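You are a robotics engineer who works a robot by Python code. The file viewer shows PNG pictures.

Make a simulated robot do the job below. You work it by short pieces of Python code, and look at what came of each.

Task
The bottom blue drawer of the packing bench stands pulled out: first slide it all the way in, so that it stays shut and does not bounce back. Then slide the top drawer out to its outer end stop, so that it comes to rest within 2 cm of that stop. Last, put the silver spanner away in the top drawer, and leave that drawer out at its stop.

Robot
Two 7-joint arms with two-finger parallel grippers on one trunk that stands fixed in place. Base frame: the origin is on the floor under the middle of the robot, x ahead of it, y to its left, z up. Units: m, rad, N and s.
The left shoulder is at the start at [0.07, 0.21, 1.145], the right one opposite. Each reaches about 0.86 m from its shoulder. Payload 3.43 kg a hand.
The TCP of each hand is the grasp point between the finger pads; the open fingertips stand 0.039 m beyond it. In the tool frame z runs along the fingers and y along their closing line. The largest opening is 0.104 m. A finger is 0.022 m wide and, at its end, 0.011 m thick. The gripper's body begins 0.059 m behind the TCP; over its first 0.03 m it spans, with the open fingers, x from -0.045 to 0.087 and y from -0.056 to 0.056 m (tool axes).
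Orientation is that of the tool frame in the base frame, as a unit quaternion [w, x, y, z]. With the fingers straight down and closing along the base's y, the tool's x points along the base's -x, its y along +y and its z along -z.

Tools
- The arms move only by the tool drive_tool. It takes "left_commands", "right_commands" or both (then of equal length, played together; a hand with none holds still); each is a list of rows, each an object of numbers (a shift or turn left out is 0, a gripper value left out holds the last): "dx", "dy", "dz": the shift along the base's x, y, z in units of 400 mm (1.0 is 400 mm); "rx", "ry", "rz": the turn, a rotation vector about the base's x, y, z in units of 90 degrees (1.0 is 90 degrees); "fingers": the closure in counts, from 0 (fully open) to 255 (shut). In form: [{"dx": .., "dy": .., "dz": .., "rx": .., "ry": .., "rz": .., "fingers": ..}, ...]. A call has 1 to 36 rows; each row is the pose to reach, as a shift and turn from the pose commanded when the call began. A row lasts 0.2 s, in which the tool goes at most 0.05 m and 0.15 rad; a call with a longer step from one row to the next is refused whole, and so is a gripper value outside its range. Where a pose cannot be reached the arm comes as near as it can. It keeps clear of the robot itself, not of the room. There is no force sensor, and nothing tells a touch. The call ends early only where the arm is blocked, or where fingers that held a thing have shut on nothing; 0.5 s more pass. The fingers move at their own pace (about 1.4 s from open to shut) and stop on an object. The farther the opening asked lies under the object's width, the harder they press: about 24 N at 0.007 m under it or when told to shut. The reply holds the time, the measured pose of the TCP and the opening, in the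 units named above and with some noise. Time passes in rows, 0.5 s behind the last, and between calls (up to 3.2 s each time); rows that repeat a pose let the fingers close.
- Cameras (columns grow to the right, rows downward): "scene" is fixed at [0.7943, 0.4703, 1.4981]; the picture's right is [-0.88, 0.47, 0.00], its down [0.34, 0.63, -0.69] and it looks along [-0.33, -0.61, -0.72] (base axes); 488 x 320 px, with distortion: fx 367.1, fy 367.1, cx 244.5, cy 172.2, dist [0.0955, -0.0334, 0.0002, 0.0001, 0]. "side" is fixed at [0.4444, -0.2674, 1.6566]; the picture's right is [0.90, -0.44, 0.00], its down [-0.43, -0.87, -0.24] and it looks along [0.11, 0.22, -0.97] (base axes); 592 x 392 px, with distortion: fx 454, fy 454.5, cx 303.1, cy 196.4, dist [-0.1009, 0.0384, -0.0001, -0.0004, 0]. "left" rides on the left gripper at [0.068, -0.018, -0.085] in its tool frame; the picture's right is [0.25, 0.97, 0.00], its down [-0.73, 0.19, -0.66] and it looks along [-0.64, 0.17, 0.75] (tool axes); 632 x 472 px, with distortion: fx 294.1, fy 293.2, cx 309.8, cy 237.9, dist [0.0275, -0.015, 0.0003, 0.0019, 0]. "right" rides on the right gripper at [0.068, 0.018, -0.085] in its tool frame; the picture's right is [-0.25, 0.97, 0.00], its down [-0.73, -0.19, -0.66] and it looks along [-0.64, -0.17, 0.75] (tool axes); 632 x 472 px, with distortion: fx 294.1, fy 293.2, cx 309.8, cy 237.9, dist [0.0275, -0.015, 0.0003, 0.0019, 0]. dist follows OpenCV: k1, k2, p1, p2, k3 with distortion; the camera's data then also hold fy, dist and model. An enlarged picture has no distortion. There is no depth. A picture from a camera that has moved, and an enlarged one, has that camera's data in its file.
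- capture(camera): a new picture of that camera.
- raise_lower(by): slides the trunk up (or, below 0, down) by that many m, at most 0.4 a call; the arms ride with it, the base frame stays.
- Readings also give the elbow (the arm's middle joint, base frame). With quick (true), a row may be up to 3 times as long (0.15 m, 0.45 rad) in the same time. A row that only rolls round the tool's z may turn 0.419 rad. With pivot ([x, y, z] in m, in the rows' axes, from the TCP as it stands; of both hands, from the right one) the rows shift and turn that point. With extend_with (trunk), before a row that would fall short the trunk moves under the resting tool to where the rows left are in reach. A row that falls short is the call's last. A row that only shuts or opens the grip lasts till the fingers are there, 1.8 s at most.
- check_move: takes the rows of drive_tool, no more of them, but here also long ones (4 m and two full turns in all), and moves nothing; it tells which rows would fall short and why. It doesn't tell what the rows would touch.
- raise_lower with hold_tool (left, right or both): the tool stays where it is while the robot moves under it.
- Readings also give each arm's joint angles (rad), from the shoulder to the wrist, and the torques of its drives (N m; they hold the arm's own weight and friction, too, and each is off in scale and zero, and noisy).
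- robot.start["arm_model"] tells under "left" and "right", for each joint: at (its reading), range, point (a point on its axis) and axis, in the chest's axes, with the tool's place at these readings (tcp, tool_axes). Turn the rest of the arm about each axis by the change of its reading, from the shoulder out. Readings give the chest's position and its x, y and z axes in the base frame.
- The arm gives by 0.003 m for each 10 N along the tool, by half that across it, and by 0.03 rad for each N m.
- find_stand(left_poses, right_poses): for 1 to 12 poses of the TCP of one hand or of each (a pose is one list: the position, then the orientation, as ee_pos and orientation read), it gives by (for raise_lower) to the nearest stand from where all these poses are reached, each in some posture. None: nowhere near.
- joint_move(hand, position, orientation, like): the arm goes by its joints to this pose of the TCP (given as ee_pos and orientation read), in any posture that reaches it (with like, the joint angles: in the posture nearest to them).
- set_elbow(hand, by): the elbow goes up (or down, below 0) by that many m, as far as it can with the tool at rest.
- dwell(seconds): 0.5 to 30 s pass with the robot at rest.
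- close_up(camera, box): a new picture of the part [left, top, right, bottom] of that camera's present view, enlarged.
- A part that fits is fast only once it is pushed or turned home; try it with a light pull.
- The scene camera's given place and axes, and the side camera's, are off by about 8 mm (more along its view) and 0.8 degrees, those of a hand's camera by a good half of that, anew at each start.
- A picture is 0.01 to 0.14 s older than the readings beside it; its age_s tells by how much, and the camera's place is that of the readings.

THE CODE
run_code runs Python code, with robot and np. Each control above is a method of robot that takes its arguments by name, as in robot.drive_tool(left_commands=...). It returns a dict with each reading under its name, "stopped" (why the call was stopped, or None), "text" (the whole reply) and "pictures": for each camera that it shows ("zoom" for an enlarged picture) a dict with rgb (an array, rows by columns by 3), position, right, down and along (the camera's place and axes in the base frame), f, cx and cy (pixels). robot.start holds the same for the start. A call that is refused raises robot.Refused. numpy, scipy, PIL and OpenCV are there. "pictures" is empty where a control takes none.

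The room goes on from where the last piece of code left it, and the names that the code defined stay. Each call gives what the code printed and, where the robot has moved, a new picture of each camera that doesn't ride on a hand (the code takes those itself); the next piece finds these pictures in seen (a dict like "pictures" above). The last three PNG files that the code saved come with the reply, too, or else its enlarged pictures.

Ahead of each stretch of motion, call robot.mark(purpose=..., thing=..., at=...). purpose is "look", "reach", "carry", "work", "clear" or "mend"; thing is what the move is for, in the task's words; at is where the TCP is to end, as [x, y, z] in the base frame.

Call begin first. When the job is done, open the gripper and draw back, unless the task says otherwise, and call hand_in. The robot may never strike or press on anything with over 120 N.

Request:
begin()

```text
The code runs in /workdir/runs/start0.
time_s: 0.0
left_ee_pos: [0.5002, 0.1195, 1.0229]
left_orientation: [-0.002, 0.0, 1.0, 0.0]
left_gripper_width: 0.1039
left_joint angles: [2.07, 0.389, -1.803, 1.737, -1.461, 0.443, 2.889]
left_joint torques: [19.52, -0.38, 8.58, -2.53, -0.07, 0.09, 0.04]
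left_elbow: [0.3673, 0.3134, 1.3031]
right_ee_pos: [0.4443, -0.2597, 1.0989]
right_orientation: [0.0, 0.0, 1.0, 0.001]
right_gripper_width: 0.1039
right_joint angles: [2.463, 0.7, -2.073, 1.934, -1.461, 0.646, 2.67]
right_joint torques: [14.79, -5.76, 5.06, -4.19, 0.21, 0.09, 0.01]
right_elbow: [0.2638, -0.4172, 1.3638]
trunk travel left (down, up): [-0.64, 0.3]
chest position: [0.0048, -0.001, 1.1456]
chest axes: [[1.0, 0.0002, -0.0039], [-0.0002, 1.0, 0.0006], [0.0039, -0.0006, 1.0]]
at 0 s; pictures: scene, side
```

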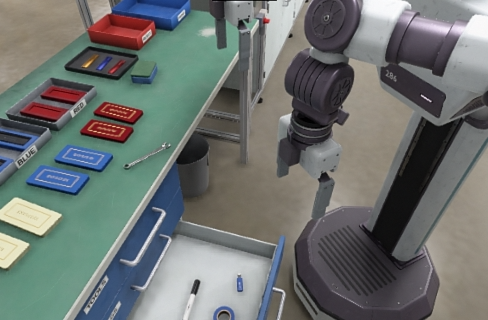

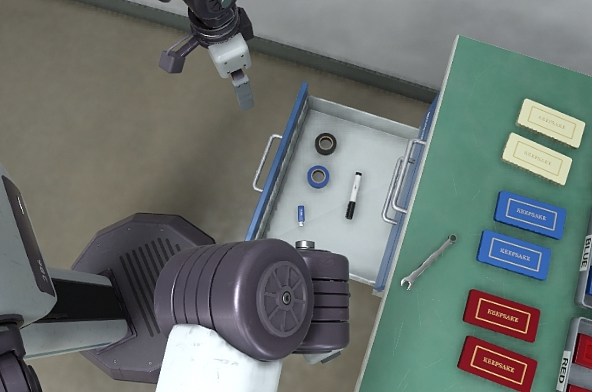

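```python
import cv2, json
from PIL import Image
print(robot.start.keys())
print(json.dumps(robot.start['arm_model'],default=lambda o: np.array(o).tolist()))
def save(p,name,s=1):
    im=Image.fromarray(p['rgb'].astype(np.uint8))
    if s!=1: im=im.resize((int(im.width*s),int(im.height*s)),Image.LANCZOS)
    im.save(name)
P0={}
for c in ['scene','side','left','right']:
    r=robot.capture(camera=c)
    P0[c]=r['pictures'][c]
    print(c,{k:v for k,v in P0[c].items() if k!='rgb'})
print(r['text'])
save(P0['left'],'l.png',1.5);save(P0['right'],'r.png',1.5);save(P0['scene'],'s.png',3)
```

```text
dict_keys(['stopped', 'text', 'time_s', 'left_ee_pos', 'left_orientation', 'left_gripper_width', 'left_joint angles', 'left_joint torques', 'left_elbow', 'right_ee_pos', 'right_orientation', 'right_gripper_width', 'right_joint angles', 'right_joint torques', 'right_elbow', 'trunk travel left (down, up)', 'chest position', 'chest axes', 'pictures', 'arm_model'])
{"left": {"at": [2.06979, 0.39008, -1.8031, 1.73748, -1.46084, 0.44419, 2.88904], "range": [[-1.15192, 2.96706], [-0.40143, 2.56563], [-2.56563, 2.56563], [0.03491, 2.51327], [-1.46608, 1.46608], [-2.00713, 2.00713], [-3.00197, 3.00197]], "point": [[0.0655, 0.1396, 0.0004], [0.0655, 0.2102, 0.0004], [0.1518, 0.2508, 0.0478], [0.3664, 0.3181, 0.1579], [0.4586, 0.1128, 0.1496], [0.4906, 0.1209, 0.0814], [0.491, 0.1209, 0.0264]], "axis": [[0.0, -1.0, 0.0006], [-0.482, 0.0006, 0.8762], [-0.8104, -0.3805, -0.4456], [0.3924, 0.2124, -0.8949], [-0.8713, -0.2259, -0.4356], [-0.2499, 0.9683, -0.0024], [-0.007, 0.0006, 1.0]], "slides": [false, false, false, false, false, false, false], "tcp": [0.492, 0.1208, -0.1181], "tool_axes": [[-1.0, -0.0001, -0.007], [-0.0001, 1.0, -0.0006], [0.007, -0.0006, -1.0]]}, "right": {"at": [2.46214, 0.69988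, -2.0738, 1.9347, -1.46136, 0.64577, 2.67], "range": [[-1.15192, 2.96706], [-0.40143, 2.56563], [-2.56563, 2.56563], [0.03491, 2.51327], [-1.46608, 1.46608], [-2.00713, 2.00713], [-3.00197, 3.00197]], "point": [[0.0655, -0.1381, 0.0006], [0.0655, -0.2088, 0.0006], [0.1164, -0.2774, 0.0643], [0.2574, -0.4171, 0.217], [0.3929, -0.2372, 0.2168], [0.434, -0.2579, 0.1567], [0.4344, -0.2579, 0.1017]], "axis": [[0.0, -1.0, 0.0006], [0.7804, -0.0004, -0.6253], [0.4783, -0.6438, 0.5973], [-0.4896, 0.3692, 0.7899], [0.7065, -0.363, 0.6075], [0.4545, 0.8907, 0.0037], [0.0081, 0.0001, -1.0]], "slides": [false, false, false, false, false, false, false], "tcp": [0.4356, -0.2579, -0.0428], "tool_axes": [[-1.0, 0.0003, -0.0081], [0.0003, 1.0, 0.0001], [0.0081, 0.0001, -1.0]]}}
scene {'position': array([0.7943, 0.4703, 1.4981]), 'right': array([-0.8813,  0.4726,  0.    ]), 'down': array([ 0.3402,  0.6343, -0.6942]), 'along': array([-0.3281, -0.6118, -0.7198]), 'f': 367.1, 'cx': 244.5, 'cy': 172.2, 'fy': 367.1, 'dist': array([ 0.0955, -0.0334,  0.0002,  0.0001,  0.    ]), 'model': 'radial', 'age_s': 0.073}
side {'position': array([ 0.4444, -0.2674,  1.6566]), 'right': array([ 0.8972, -0.4416,  0.    ]), 'down': array([-0.4285, -0.8708, -0.2411]), 'along': array([ 0.1065,  0.2164, -0.9705]), 'f': 454.0, 'cx': 303.1, 'cy': 196.4, 'fy': 454.5, 'dist': array([-1.009e-01,  3.840e-02, -1.000e-04, -4.000e-04,  0.000e+00]), 'model': 'radial', 'age_s': 0.062}
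left {'position': array([0.4334, 0.1016, 1.1087]), 'right': array([-2.532e-01,  9.674e-01, -8.000e-04]), 'down': array([0.729 , 0.1913, 0.6573]), 'along': array([ 0.6359,  0.1659, -0.7537]), 'f': 294.1, 'cx': 309.8, 'cy': 237.9, 'fy': 293.2, 'dist': array([ 0.0275, -0.015 ,  0.0003,  0.0019,  0.    ]), 'model': 'radial', 'age_s': 0.085}
right {'position': array([ 0.3771, -0.2414,  1.1832]), 'right': array([0.2528, 0.9675, 0.0018]), 'down': array([ 0.7297, -0.192 ,  0.6562]), 'along': array([ 0.6353, -0.1645, -0.7545]), 'f': 294.1, 'cx': 309.8, 'cy': 237.9, 'fy': 293.2, 'dist': array([ 0.0275, -0.015 ,  0.0003,  0.0019,  0.    ]), 'model': 'radial', 'age_s': 0.081}
taken
at 0 s; pictures: l.png, r.png, s.png
```

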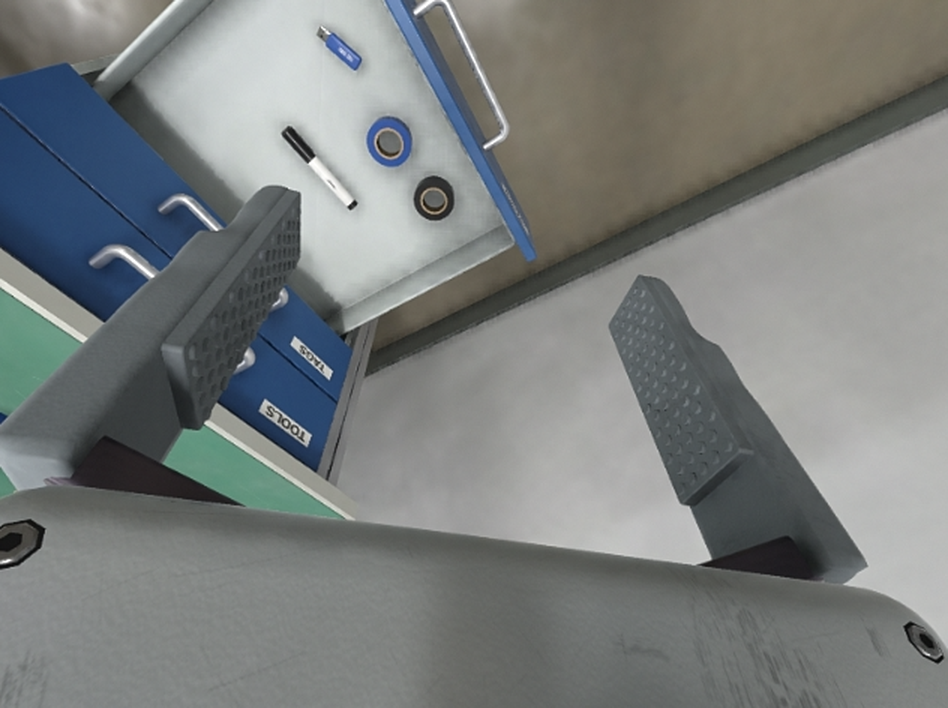

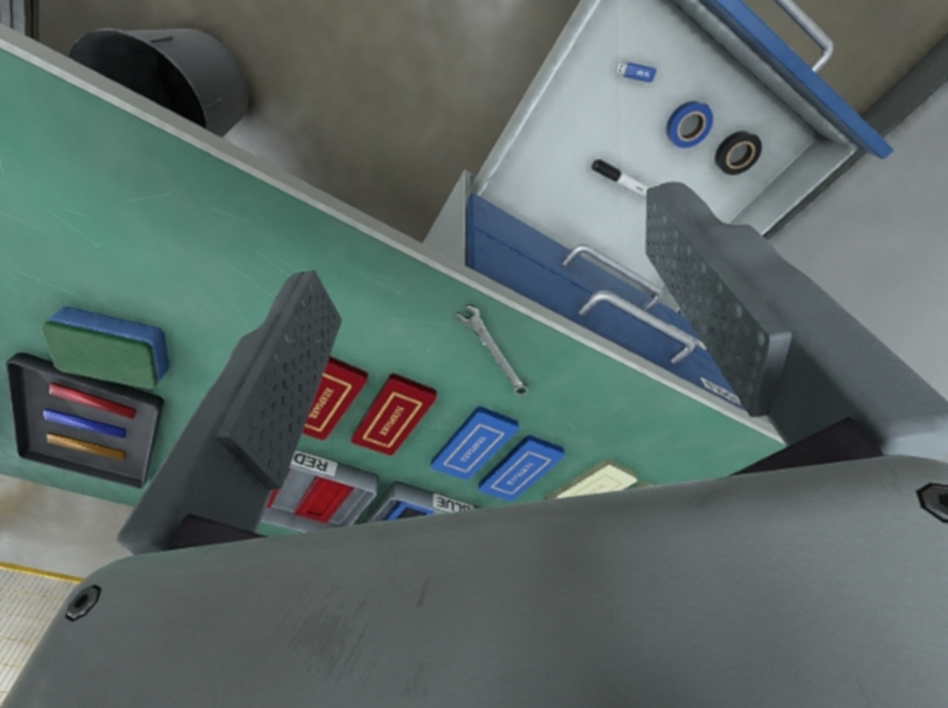

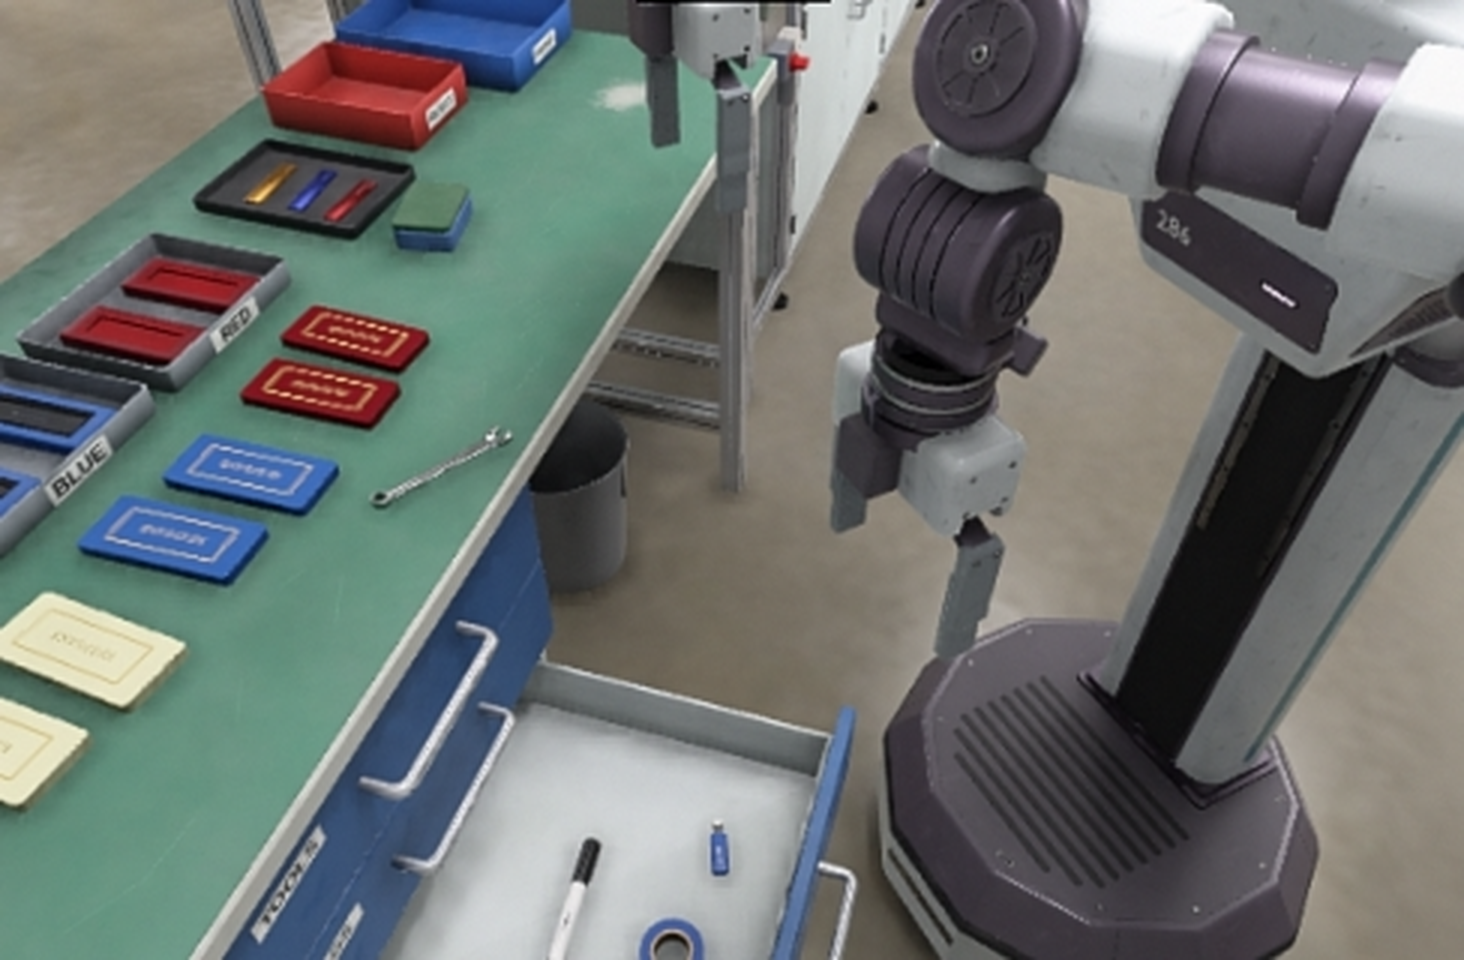

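```python
def cu(cam,box,name=None):
    r=robot.close_up(camera=cam,box=box)
    p=r['pictures']['zoom']
    if name: save(p,name)
    return p
Z={}
Z['side1']=cu('side',[230,60,470,310],'a.png')
Z['scene1']=cu('scene',[80,180,300,320],'b.png')
Z['left1']=cu('left',[0,0,380,330],'c.png')
for k,p in Z.items(): print(k,p['rgb'].shape,{k:v for k,v in p.items() if k!='rgb'})
```

```text
side1 (393, 592, 3) {'position': array([ 0.4444, -0.2674,  1.6566]), 'right': array([ 0.8972, -0.4416,  0.    ]), 'down': array([-0.4285, -0.8708, -0.2411]), 'along': array([ 0.1065,  0.2164, -0.9705]), 'f': 698.8, 'cx': 221.4, 'cy': 214.3, 'age_s': 0.062}
scene1 (321, 488, 3) {'position': array([0.7943, 0.4703, 1.4981]), 'right': array([-0.8813,  0.4726,  0.    ]), 'down': array([ 0.3402,  0.6343, -0.6942]), 'along': array([-0.3281, -0.6118, -0.7198]), 'f': 825.3, 'cx': 363.5, 'cy': -11.7, 'age_s': 0.073}
left1 (472, 632, 3) {'position': array([0.4334, 0.1016, 1.1087]), 'right': array([-2.532e-01,  9.674e-01, -8.000e-04]), 'down': array([0.729 , 0.1913, 0.6573]), 'along': array([ 0.6359,  0.1659, -0.7537]), 'f': 419.1, 'cx': 459.9, 'cy': 341.3, 'age_s': 0.085}
at 0 s; pictures: a.png, b.png, c.png
```

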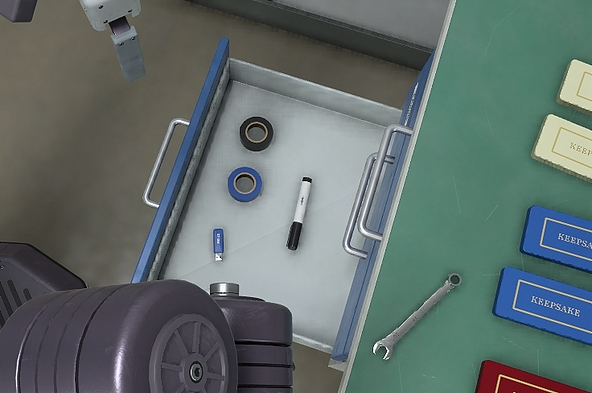

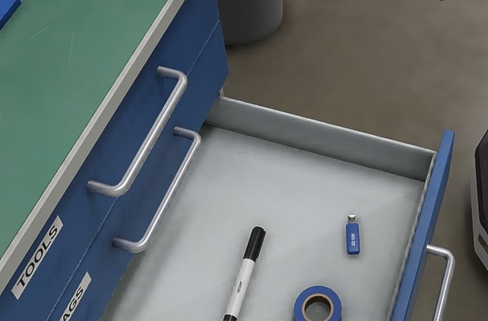

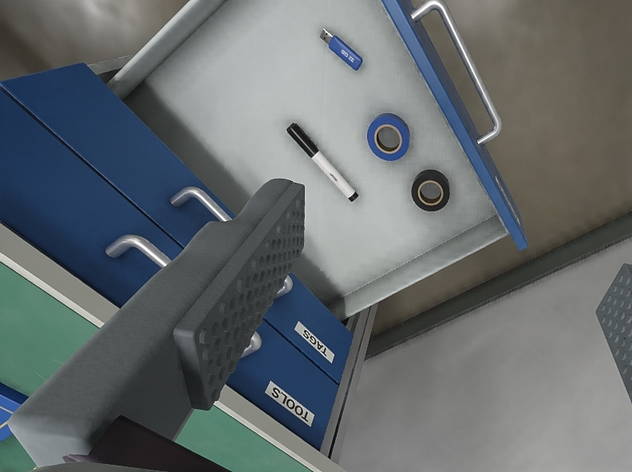

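```python
def ray(p,u,v):
    K=np.array([[p['f'],0,p['cx']],[0,p.get('fy',p['f']),p['cy']],[0,0,1.]])
    d=p.get('dist',np.zeros(5))
    x,y=cv2.undistortPoints(np.array([[[u,v]]],float),K,np.array(d,float))[0,0]
    D=x*np.array(p['right'])+y*np.array(p['down'])+np.array(p['along'])
    return np.array(p['position'],float),D/np.linalg.norm(D)
def proj(p,X):
    X=np.atleast_2d(np.array(X,float))-p['position']
    c=np.stack([X@p['right'],X@p['down'],X@p['along']],1)
    K=np.array([[p['f'],0,p['cx']],[0,p.get('fy',p['f']),p['cy']],[0,0,1.]])
    d=p.get('dist',np.zeros(5))
    return cv2.projectPoints(c,np.zeros(3),np.zeros(3),K,np.array(d,float))[0][:,0]
def tri(obs,verbose=True):
    A=np.zeros((3,3));b=np.zeros(3);R=[]
    for p,u,v in obs:
        o,d=ray(p,u,v);M=np.eye(3)-np.outer(d,d);A+=M;b+=M@o;R.append((o,M))
    X=np.linalg.solve(A,b)
    return X,[round(float(np.linalg.norm(M@(X-o))),4) for o,M in R]
def onz(p,u,v,z):
    o,d=ray(p,u,v);return o+d*(z-o[2])/d[2]
np.set_printoptions(precision=4,suppress=True)
Z['side2']=cu('side',[240,70,360,250]);save(Z['side2'],'a.png',2)
Z['side3']=cu('side',[360,120,470,300]);save(Z['side3'],'b.png',2)
Z['right1']=cu('right',[290,0,610,280]);save(Z['right1'],'c.png',2)
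```

```text
at 0 s; pictures: a.png, b.png, c.png
```

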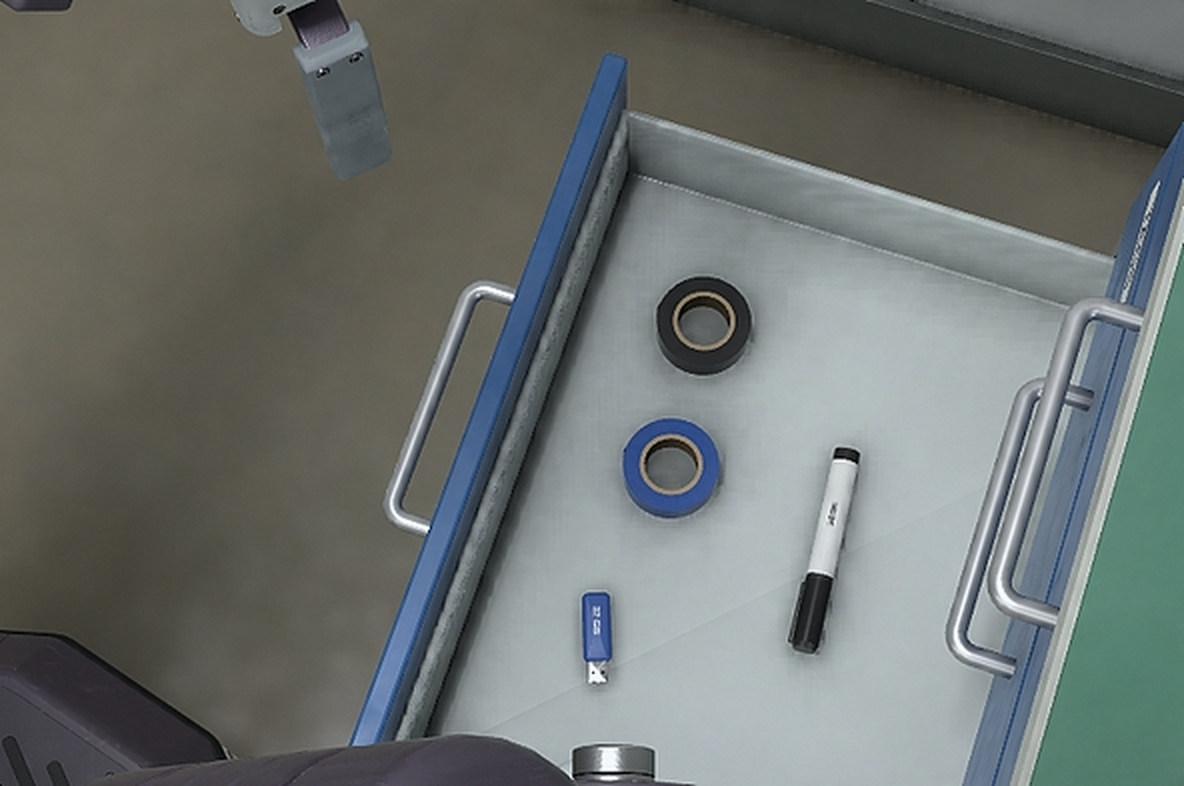

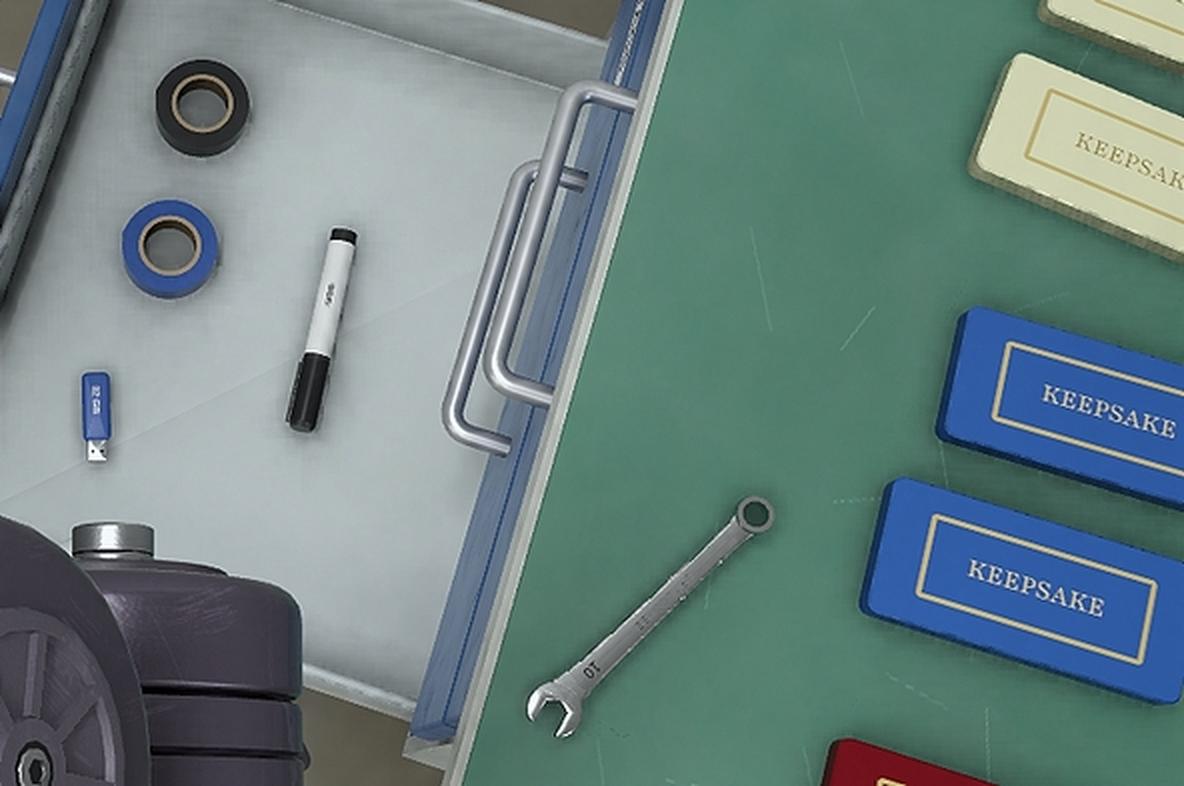

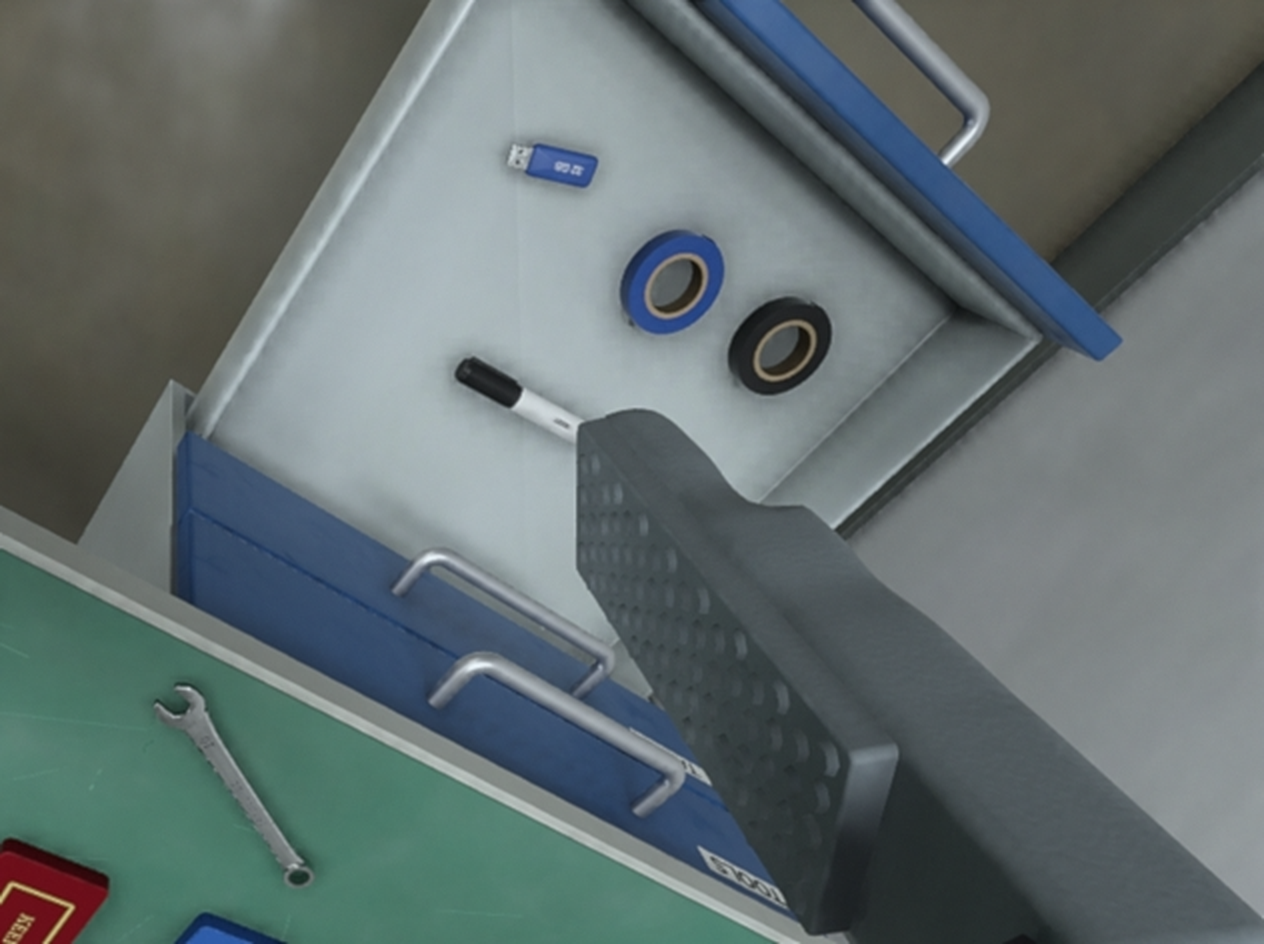

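```python
save(Z['scene1'],'a.png',2);save(Z['left1'],'b.png',2)
Z['scene2']=cu('scene',[110,130,190,183]);save(Z['scene2'],'c.png',2)
```

```text
at 0 s; pictures: a.png, b.png, c.png
```

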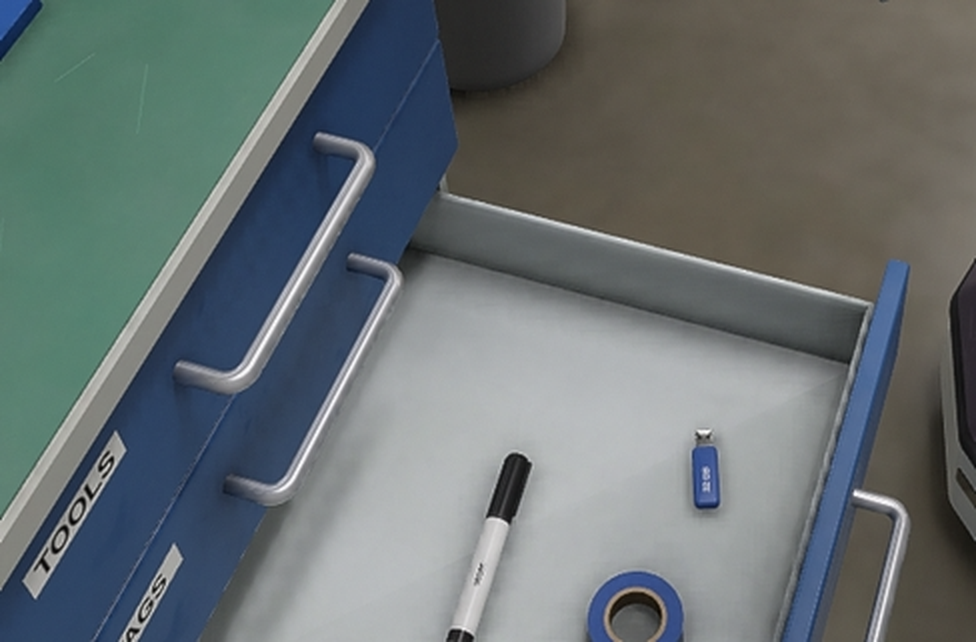

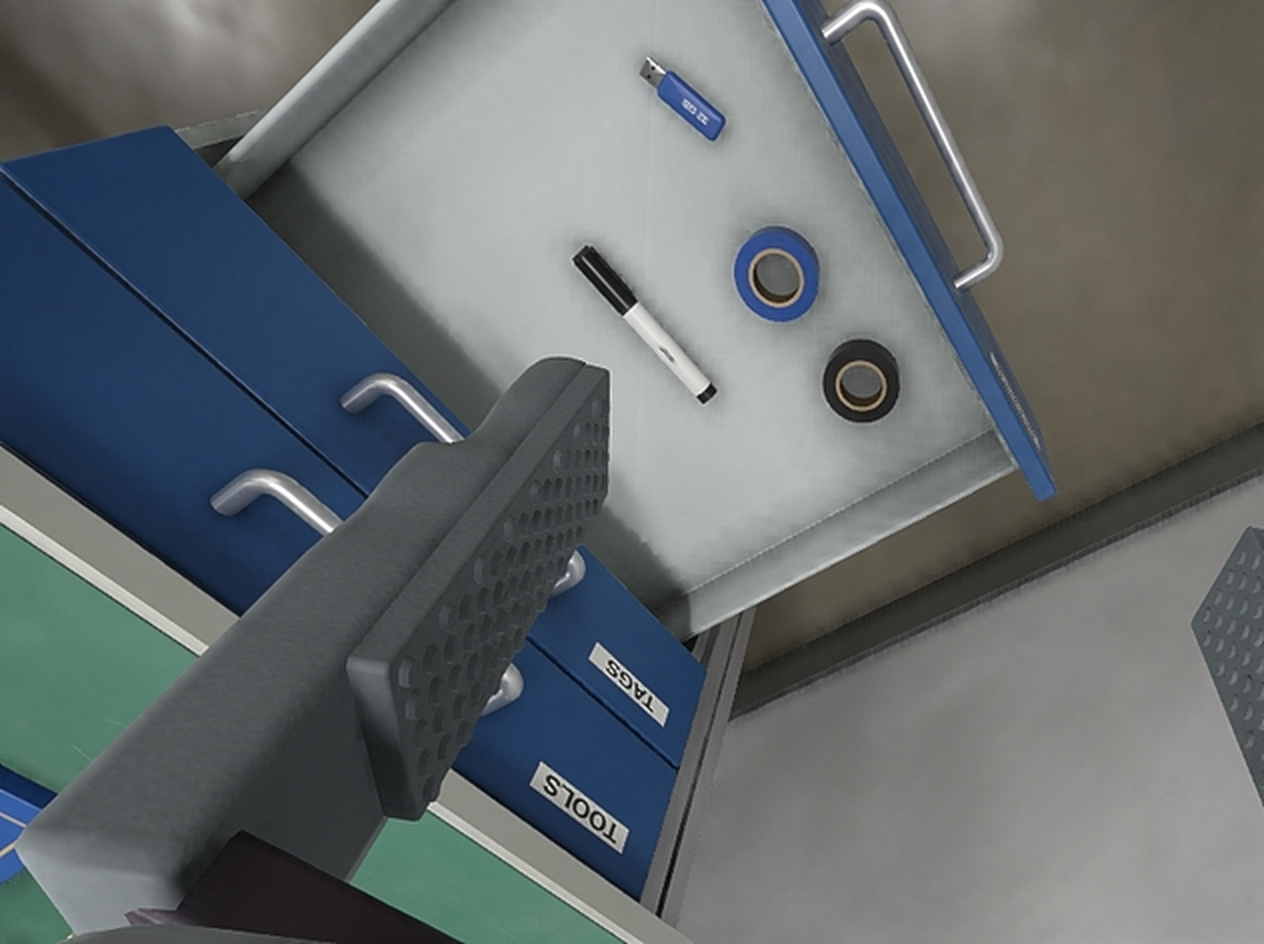

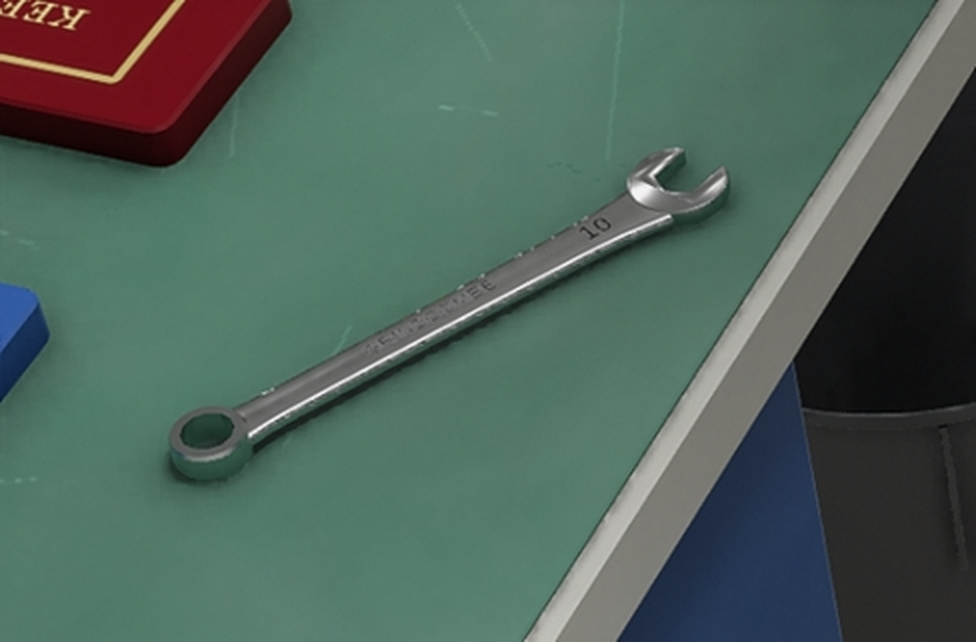

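```python
from scipy.optimize import least_squares
from scipy.spatial.transform import Rotation as Rot, Slerp
OB={
'blue':[('side2',671,464),('right1',675,286),('scene1',636,617),('left1',776,278)],
'black':[('side2',704,321),('right1',784,350),('left1',861,386)],
'usb':[('side2',596,626),('right1',563,165),('scene1',706,475),('left1',691,106)],
'mk1':[('side2',819,575),('right1',517,398),('scene1',498,519),('left1',631,310)],
'mk2':[('side2',845,461),('scene1',461,630),('left1',702,390)],
'tfA':[('right1',437,700),('scene1',319,142),('left1',220,505)],
'tfB':[('right1',641,809),('scene1',180,373)],
'mfA':[('side2',1011,668),('right1',398,591),('scene1',351,262),('left1',349,404)],
'mfB':[('side2',1090,400),('right1',576,695),('scene1',228,485)],
'tcA':[('side2',1003,596),('right1',478,663),('scene1',364,155),('left1',263,481)],
'tcB':[('side2',1082,313),('right1',676,772),('scene1',235,381)],
'mcA':[('side2',959,647),('right1',433,556),('scene1',394,275),('left1',385,383)],
'mcB':[('side2',1029,391),('right1',607,660),('scene1',279,494)],
'bcA':[('side2',395,512),('scene1',899,514),('left1',872,10)],
'bcB':[('side2',476,293),('right1',979,113),('left1',994,260)],
'bfA':[('scene1',857,499),('left1',829,33)],
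'bTBo':[('side2',607,54),('right1',1121,341),('left1',1055,492)],
'bTBi':[('side2',626,58),('right1',1100,360),('left1',1040,501)],
'ring':[('side3',756,514),('right1',299,876),('scene2',207,431)],
'jaw':[('side3',556,700),('right1',184,714),('scene2',666,187)],
'mLA':[('right1',190,433),('scene1',456,146),('left1',172,126)],
'gapA':[('right1',192,511),('scene1',440,38),('left1',3,165)],
}
cams=['scene','side','left','right']
def camof(k): return ''.join(c for c in k if c.isalpha())
def adj(p,x):
    q=dict(p);R=Rot.from_rotvec(x[3:6]).as_matrix()
    q['position']=np.array(p['position'])+x[:3]
    for a in ['right','down','along']: q[a]=R@np.array(p[a])
    return q
h=lambda u:(u+0.5)/2-0.5
names=list(OB)
X0=[]
for n in names:
    X,e=tri([(Z[k],h(u),h(v)) for k,u,v in OB[n]]);X0.append(X);print(n,X,e)
sig={'scene':(0.006,0.009),'side':(0.006,0.009),'left':(0.003,0.005),'right':(0.003,0.005)}
def res(x):
    r=[]
    for i,c in enumerate(cams):
        r+=list(x[6*i:6*i+3]/sig[c][0])+list(x[6*i+3:6*i+6]/sig[c][1])
    for j,n in enumerate(names):
        X=x[24+3*j:27+3*j]
        for k,u,v in OB[n]:
            i=cams.index(camof(k))
            r+=list((proj(adj(Z[k],x[6*i:6*i+6]),X)[0]-[h(u),h(v)])/(Z[k]['f']*0.0012))
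    return np.array(r)
s=least_squares(res,np.r_[np.zeros(24),np.ravel(X0)],loss='soft_l1')
print(s.cost,s.x[:24].reshape(4,6))
CA={c:s.x[6*i:6*i+6] for i,c in enumerate(cams)}
PT={n:s.x[24+3*j:27+3*j] for j,n in enumerate(names)}
for n in names: print(n,PT[n])
```

```text
blue [0.6393 0.0448 0.4345] [0.0062, 0.0038, 0.0051, 0.0018]
black [0.7032 0.1211 0.438 ] [0.005, 0.0042, 0.0012]
usb [ 0.5495 -0.0271  0.423 ] [0.0067, 0.0048, 0.0047, 0.0023]
mk1 [ 0.6918 -0.0618  0.4297] [0.0066, 0.004, 0.0044, 0.001]
mk2 [ 0.7433 -0.0044  0.4247] [0.0041, 0.005, 0.001]
tfA [ 0.7209 -0.1795  0.734 ] [0.0005, 0.0043, 0.0045]
tfB [ 0.835  -0.0653  0.7299] [0.0014, 0.0014]
mfA [ 0.7248 -0.1832  0.6059] [0.006, 0.0038, 0.0054, 0.0029]
mfB [ 0.8396 -0.0691  0.6034] [0.0058, 0.0026, 0.0046]
tcA [ 0.704  -0.1597  0.7316] [0.0067, 0.0037, 0.0057, 0.0025]
tcB [ 0.8127 -0.0498  0.7275] [0.0056, 0.0033, 0.0034]
mcA [ 0.7045 -0.1598  0.6072] [0.007, 0.0043, 0.0057, 0.0024]
mcB [ 0.8137 -0.0491  0.6036] [0.0048, 0.0032, 0.0032]
bcA [0.4643 0.0807 0.472 ] [0.0045, 0.006, 0.0016]
bcB [0.5723 0.1876 0.4882] [0.0062, 0.0048, 0.0026]
bfA [0.4805 0.0599 0.4744] [0.0032, 0.0032]
bTBo [0.7095 0.2781 0.5303] [0.0047, 0.0031, 0.002]
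bTBi [0.7193 0.2699 0.5301] [0.0042, 0.0029, 0.0015]
ring [ 0.7473 -0.2729  0.8216] [0.0069, 0.0031, 0.0051]
jaw [ 0.633  -0.3043  0.8189] [0.0057, 0.0023, 0.0053]
mLA [ 0.6143 -0.2904  0.539 ] [0.0009, 0.0025, 0.0025]
gapA [ 0.6126 -0.2896  0.6577] [0.0017, 0.0031, 0.0016]
24.353365235718336 [[ 0.0001 -0.0061  0.003   0.0039 -0.0006  0.0054]
 [-0.0014  0.0033  0.0001  0.0035  0.0023 -0.0046]
 [-0.0003  0.0013 -0.0029  0.0011 -0.0014  0.0014]
 [ 0.0006 -0.0009  0.0016 -0.0032  0.0017 -0.0008]]
blue [0.6394 0.0454 0.4349]
black [0.704  0.1242 0.4329]
usb [ 0.5493 -0.0263  0.4246]
mk1 [ 0.6924 -0.0606  0.4285]
mk2 [ 0.7422 -0.0015  0.4296]
tfA [ 0.7237 -0.1821  0.7318]
tfB [ 0.8376 -0.0682  0.729 ]
mfA [ 0.7251 -0.1826  0.6057]
mfB [ 0.8399 -0.0693  0.6039]
tcA [ 0.7045 -0.1588  0.7313]
tcB [ 0.8128 -0.0497  0.7288]
mcA [ 0.7049 -0.1588  0.607 ]
mcB [ 0.8145 -0.0493  0.6044]
bcA [0.4656 0.0826 0.4828]
bcB [0.5725 0.1917 0.4837]
bfA [0.4827 0.0601 0.4793]
bTBo [0.7119 0.2835 0.5229]
bTBi [0.7217 0.275  0.5227]
ring [ 0.7478 -0.2724  0.822 ]
jaw [ 0.6336 -0.3041  0.8206]
mLA [ 0.6171 -0.2943  0.532 ]
gapA [ 0.6164 -0.2941  0.6501]
at 0 s; pictures: none, as the robot has not moved
```

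```python
def A(k): return adj(Z[k],CA[camof(k)])
for p,q in [('tfA','tfB'),('mfA','mfB'),('tcA','tcB'),('mcA','mcB'),('bcA','bcB'),('mcA','bcA'),('mcB','bcB'),('jaw','ring')]:
    d=PT[q]-PT[p];print(p,q,np.degrees(np.arctan2(d[1],d[0])),np.linalg.norm(d[:2]))
a=np.array([1,1,0])/2**.5;n=np.array([-1,1,0])/2**.5;up=np.array([0,0,1.])
B=lambda X:np.array([X@a,X@n,X[2]])
W=lambda s,t,z:s*a+t*n+z*up
for k in PT: print(k,B(PT[k]))
print('edge',B(onz(A('side3'),h(684),h(0),0.817)),B(onz(A('side3'),h(463),h(785),0.817)),B(onz(A('side3'),h(672),h(0),0.812)),B(onz(A('scene2'),h(940),h(0),0.817)),B(onz(A('scene2'),h(525),h(640),0.817)))
def Rh(th,yaw=0):
    th=np.radians(th)
    z=-n*np.cos(th)-up*np.sin(th);x=-a;y=np.cross(z,x)
    return Rot.from_matrix(np.c_[x,y,z])*Rot.from_euler('y',yaw,degrees=True)
def Q(R):
    q=R.as_quat();return [float(q[3]),float(q[0]),float(q[1]),float(q[2])]
def RQ(q): return Rot.from_quat([q[1],q[2],q[3],q[0]])
for th in [0,15,30,45]:
    R=Rh(th);z=R.as_matrix()[:,2]
    f=lambda t,zz:list(map(float,W(0.464,t,zz)-0.025*z))+Q(R)
    print(th,robot.find_stand(left_poses=[f(-0.266,.483),f(-0.61,.483)])['text'])
    print(th,robot.find_stand(left_poses=[f(-0.25,.73),f(-0.61,.73)])['text'])
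```

```text
tfA tfB 45.020044101101064 0.1610591024956142
mfA mfB 44.630550863558085 0.16126229111430573
tcA tcB 45.20950469918511 0.15371328104035278
mcA mcB 44.94985714109712 0.15488533888678402
bcA bcB 45.585135688923366 0.15276082303828561
mcA bcA 134.75722742014918 0.33986584520190427
mcB bcB 135.11614090842724 0.34155909468127693
jaw ring 15.540217668037455 0.11850602934438492
blue [ 0.4842 -0.42    0.4349]
black [ 0.5857 -0.41    0.4329]
usb [ 0.3698 -0.407   0.4246]
mk1 [ 0.4467 -0.5324  0.4285]
mk2 [ 0.5237 -0.5258  0.4296]
tfA [ 0.383  -0.6405  0.7318]
tfB [ 0.544  -0.6405  0.729 ]
mfA [ 0.3836 -0.6419  0.6057]
mfB [ 0.5449 -0.6429  0.6039]
tcA [ 0.3859 -0.6104  0.7313]
tcB [ 0.5396 -0.6098  0.7288]
mcA [ 0.3862 -0.6107  0.607 ]
mcB [ 0.5411 -0.6108  0.6044]
bcA [ 0.3876 -0.2708  0.4828]
bcB [ 0.5404 -0.2693  0.4837]
bfA [ 0.3838 -0.2989  0.4793]
bTBo [ 0.7039 -0.3029  0.5229]
bTBi [ 0.7048 -0.3159  0.5227]
ring [ 0.3361 -0.7214  0.822 ]
jaw [ 0.2329 -0.6631  0.8206]
mLA [ 0.2282 -0.6444  0.532 ]
gapA [ 0.2279 -0.6438  0.6501]
edge [ 0.5612 -0.6342  0.817 ] [ 0.1873 -0.6348  0.817 ] [ 0.5621 -0.6297  0.812 ] [ 0.1507 -0.6311  0.817 ] [ 0.3662 -0.6316  0.817 ]
0 by: -0.6
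0 by: -0.4
15 by: -0.6
15 by: -0.4
30 by: -0.5
30 by: -0.3
45 by: -0.5
45 by: -0.2
at 0 s; pictures: scene, side
```

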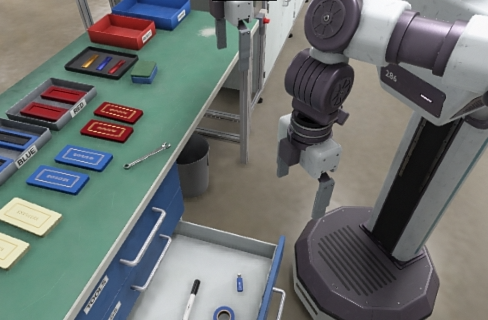

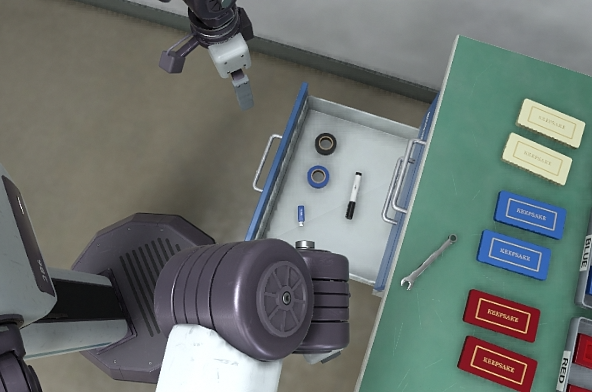

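```python
AM=robot.start['arm_model']
C0=np.array(robot.start['chest position']);CR0=np.array(robot.start['chest axes']).T
def fk(hand,q,by=0,C=None,CR=None):
    m=AM[hand];R=np.eye(3);t=np.zeros(3);pts=[];axs=[]
    for i in range(7):
        p=np.array(m['point'][i]);ax=np.array(m['axis'][i]);ax=ax/np.linalg.norm(ax)
        pts.append(R@p+t);axs.append(R@ax)
        Ri=Rot.from_rotvec(ax*(q[i]-m['at'][i])).as_matrix()
        t=t+R@(p-Ri@p);R=R@Ri
    C=C0+[0,0,by] if C is None else C; CR=CR0 if CR is None else CR
    T=R@np.array(m['tcp'])+t;RT=R@np.array(m['tool_axes']).T
    return C+CR@T,CR@RT,np.array([C+CR@p for p in pts]),np.array([CR@x for x in axs])
print(fk('left',AM['left']['at'])[:2])
def jac(hand,q,by=0):
    T,RT,pts,axs=fk(hand,q,by)
    return T,RT,np.r_[np.cross(axs,T-pts).T,axs.T]
def ik(hand,P,R,q0,by=0,it=60):
    q=np.array(q0,float);rg=np.array(AM[hand]['range'])
    for _ in range(it):
        T,RT,J=jac(hand,q,by)
        e=np.r_[P-T,0.3*(R*Rot.from_matrix(RT).inv()).as_rotvec()];J[3:]*=0.3
        if np.linalg.norm(e)<1e-4:break
        free=np.ones(7)
        for k in range(3):
            Jf=J*free
            dq=Jf.T@np.linalg.solve(Jf@Jf.T+1e-4*np.eye(6),e)
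            bad=((q+dq>rg[:,1]-0.005)&(q>rg[:,1]-0.006))|((q+dq<rg[:,0]+0.005)&(q<rg[:,0]+0.006))
            if not (bad&(free>0)).any():break
            free[bad]=0
        dq*=min(1,0.2/np.abs(dq).max())
        q=np.clip(q+dq,rg[:,0]+.005,rg[:,1]-.005)
    return q,np.linalg.norm(e)
def follow(hand,q,wps,by,N=10):
    T,RT,_,_=fk(hand,q,by);R0=Rot.from_matrix(RT);out=[]
    for P,R in wps:
        sl=Slerp([0,1],Rot.concatenate([R0,R]));em=0
        for s in np.linspace(0,1,N+1)[1:]:
            q,e=ik(hand,T+(P-T)*s,sl(s),q,by);em=max(em,e)
        out.append((q,em));T,R0=P,R
    return out
for th in [20,30,40,45]:
  for by in [-0.4,-0.45,-0.5]:
    R=Rh(th);z=R.as_matrix()[:,2]
    o=follow('left',AM['left']['at'],[(W(.464,-.266,.483)-0.09*z,R),(W(.464,-.266,.483)-0.025*z,R),(W(.464,-.612,.483)-0.025*z,R),(W(.464,-.608,.73)-0.025*z,R),(W(.464,-.25,.73)-0.025*z,R)],by)
    print(th,by)
    for q,e in o: print('   ',q.round(2),round(e,4),B(fk('left',q,by)[2][3]))
```

```text
(array([0.4963, 0.12  , 1.0257]), array([[-1.    , -0.0003,  0.0031],
       [-0.0003,  1.    ,  0.    ],
       [-0.0031,  0.    , -1.    ]]))
20 -0.4
    [-0.01  0.73  0.19  2.3  -1.02 -0.2   2.68] 0.0224 [0.3876 0.2483 0.4843]
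    [ 0.15  0.59  0.02  2.16 -1.02 -0.33  2.57] 0.0 [0.3894 0.1868 0.4588]
    [ 0.86 -0.04 -0.43  0.99 -0.58 -0.41  1.97] 0.0001 [ 0.3806 -0.1233  0.535 ]
    [ 1.25 -0.08 -0.23  1.1  -1.   -0.76  2.38] 0.0 [ 0.4152 -0.1711  0.6612]
    [ 0.75  0.68  0.16  2.15 -1.46 -0.07  3.  ] 0.0774 [0.5053 0.1101 0.5664]
20 -0.45
    [ 0.19  1.28 -0.36  2.38 -0.4  -0.21  2.88] 0.028 [0.4708 0.3017 0.5911]
    [ 0.41  1.02 -0.49  2.26 -0.57 -0.32  2.83] 0.0 [0.4789 0.2336 0.5239]
    [ 1.03  0.12 -0.82  1.1  -0.53 -0.34  2.42] 0.0001 [ 0.4351 -0.1111  0.5323]
    [ 1.48  0.07 -0.64  1.05 -0.98 -0.48  2.75] 0.0 [ 0.4536 -0.1496  0.6883]
    [ 0.95  0.74  0.05  2.03 -1.46  0.01  3.  ] 0.0949 [0.5305 0.1053 0.5687]
20 -0.5
    [ 2.22  1.4  -2.56  2.43  0.   -0.22  3.  ] 0.0359 [0.4965 0.2907 0.6709]
    [ 2.02  1.1  -2.56  2.33  0.29 -0.34  3.  ] 0.0059 [0.5357 0.1971 0.6997]
    [ 1.01  0.02 -0.51  1.13 -0.71 -0.52  2.28] 0.0001 [ 0.416  -0.1298  0.4805]
    [ 1.54 -0.05 -0.34  0.89 -1.08 -0.66  2.56] 0.0 [ 0.4283 -0.1729  0.6625]
    [ 1.21  0.8  -0.13  1.86 -1.46  0.1   3.  ] 0.107 [0.5489 0.1044 0.5862]
30 -0.4
    [ 0.26  0.73  0.14  2.35 -1.38 -0.29  2.99] 0.0324 [0.436  0.1996 0.5011]
    [ 0.33  0.57  0.    2.19 -1.34 -0.45  2.82] 0.0 [0.4214 0.1457 0.4726]
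    [ 0.96 -0.06 -0.44  0.92 -0.69 -0.57  2.06] 0.0001 [ 0.39   -0.1416  0.5657]
    [ 1.4  -0.12 -0.21  0.87 -1.13 -0.86  2.42] 0.0 [ 0.4119 -0.185   0.7162]
    [ 0.98  0.83 -0.12  2.   -1.46  0.04  3.  ] 0.0984 [0.5352 0.1273 0.6353]
30 -0.45
    [ 0.35  0.71  0.23  2.34 -1.46 -0.19  3.  ] 0.0413 [0.4486 0.1834 0.4575]
    [ 0.46  0.59  0.02  2.25 -1.46 -0.4   3.  ] 0.0258 [0.4498 0.1281 0.4458]
    [ 1.04 -0.04 -0.46  0.98 -0.79 -0.62  2.21] 0.0041 [ 0.4044 -0.1462  0.5393]
    [ 1.56 -0.11 -0.25  0.73 -1.16 -0.79  2.48] 0.0 [ 0.4135 -0.1842  0.7204]
    [ 1.28  0.89 -0.35  1.84 -1.46  0.16  3.  ] 0.1102 [0.5508 0.1253 0.6566]
30 -0.5
    [ 0.45  0.77  0.23  2.29 -1.46 -0.09  3.  ] 0.055 [0.4707 0.1806 0.4321]
    [ 0.54  0.63  0.03  2.22 -1.46 -0.31  3.  ] 0.0519 [0.4686 0.1236 0.4158]
    [ 1.14 -0.02 -0.49  1.   -0.88 -0.64  2.36] 0.0303 [ 0.4183 -0.1522  0.5212]
    [ 1.74 -0.12 -0.32  0.51 -1.15 -0.68  2.48] 0.0001 [ 0.4034 -0.179   0.734 ]
    [ 1.66  0.91 -0.68  1.64 -1.46  0.3   3.  ] 0.1149 [0.5502 0.1241 0.6905]
40 -0.4
    [ 0.42  0.77  0.01  2.25 -1.46 -0.27  3.  ] 0.0472 [0.4656 0.1801 0.5256]
    [ 0.5   0.64 -0.17  2.15 -1.46 -0.46  3.  ] 0.0337 [0.461  0.1277 0.5075]
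    [ 1.14 -0.06 -0.61  0.74 -0.82 -0.58  2.28] 0.0094 [ 0.4044 -0.1643  0.6222]
    [ 1.66 -0.14 -0.39  0.45 -1.17 -0.71  2.46] 0.0001 [ 0.3996 -0.1895  0.8043]
    [ 1.39  0.93 -0.61  1.8  -1.46  0.2   3.  ] 0.1121 [0.5521 0.1313 0.7294]
40 -0.45
    [ 0.52  0.83  0.    2.22 -1.46 -0.15  3.  ] 0.0617 [0.4863 0.18   0.5035]
    [ 0.58  0.68 -0.15  2.14 -1.46 -0.36  3.  ] 0.0587 [0.4791 0.1268 0.4792]
    [ 1.24 -0.05 -0.64  0.78 -0.92 -0.59  2.42] 0.0354 [ 0.4151 -0.1682  0.6024]
    [ 1.87 -0.2  -0.22  0.07 -1.02 -0.75  2.18] 0.0001 [ 0.3707 -0.1845  0.8266]
    [ 1.79  0.91 -0.97  1.62 -1.46  0.37  3.  ] 0.1575 [0.5463 0.1254 0.7642]
40 -0.5
    [ 0.69  0.9  -0.06  2.15 -1.46 -0.02  3.  ] 0.0826 [0.5095 0.1785 0.4931]
    [ 0.7   0.73 -0.17  2.1  -1.46 -0.25  3.  ] 0.081 [0.5002 0.1245 0.4593]
    [ 1.34 -0.05 -0.64  0.76 -1.01 -0.59  2.51] 0.0592 [ 0.4199 -0.174   0.5869]
    [ 1.9  -0.23  0.19  0.09 -0.72 -1.1   1.81] 0.0001 [ 0.3694 -0.181   0.7855]
    [ 2.15  0.83 -1.32  1.43 -1.46  0.54  3.  ] 0.1115 [0.52   0.117  0.7966]
45 -0.4
    [ 0.52  0.82 -0.11  2.19 -1.46 -0.24  3.  ] 0.0566 [0.4841 0.1743 0.548 ]
    [ 0.57  0.67 -0.25  2.1  -1.46 -0.44  3.  ] 0.0502 [0.4751 0.1239 0.5237]
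    [ 1.25 -0.1  -0.69  0.58 -0.87 -0.54  2.34] 0.025 [ 0.4003 -0.1814  0.6582]
    [ 1.81 -0.22 -0.19  0.05 -0.97 -0.83  2.11] 0.0001 [ 0.3709 -0.1927  0.857 ]
    [ 1.98  0.03 -2.56  0.04 -1.46  1.61  2.5 ] 0.2085 [ 0.4304 -0.1439  0.865 ]
45 -0.45
    [ 0.66  0.88 -0.15  2.14 -1.46 -0.11  3.  ] 0.0754 [0.5055 0.1743 0.5333]
    [ 0.67  0.72 -0.26  2.08 -1.46 -0.33  3.  ] 0.0735 [0.4945 0.1237 0.5003]
    [ 1.35 -0.09 -0.71  0.6  -0.97 -0.54  2.46] 0.0499 [ 0.4073 -0.1844  0.6396]
    [ 1.84 -0.24  0.14  0.09 -0.73 -1.11  1.82] 0.0001 [ 0.3697 -0.189   0.8178]
    [ 2.03  0.85 -1.28  1.52 -1.46  0.48  3.  ] 0.1144 [0.5323 0.1152 0.817 ]
45 -0.5
    [ 0.88  0.96 -0.27  2.06 -1.46  0.03  3.  ] 0.0947 [0.5274 0.1722 0.5327]
    [ 0.81  0.77 -0.31  2.03 -1.46 -0.2   3.  ] 0.0931 [0.5161 0.1216 0.4875]
    [ 1.46 -0.1  -0.74  0.56 -1.06 -0.51  2.55] 0.072 [ 0.4077 -0.1891  0.6281]
    [ 1.88 -0.32  0.39  0.18 -0.2  -1.33  1.32] 0.0001 [ 0.3501 -0.1964  0.7761]
    [ 2.01  0.14  0.96  0.04 -1.46 -2.    2.2 ] 0.1768 [ 0.468  -0.0671  0.8088]
at 0 s; pictures: none, as the robot has not moved
```

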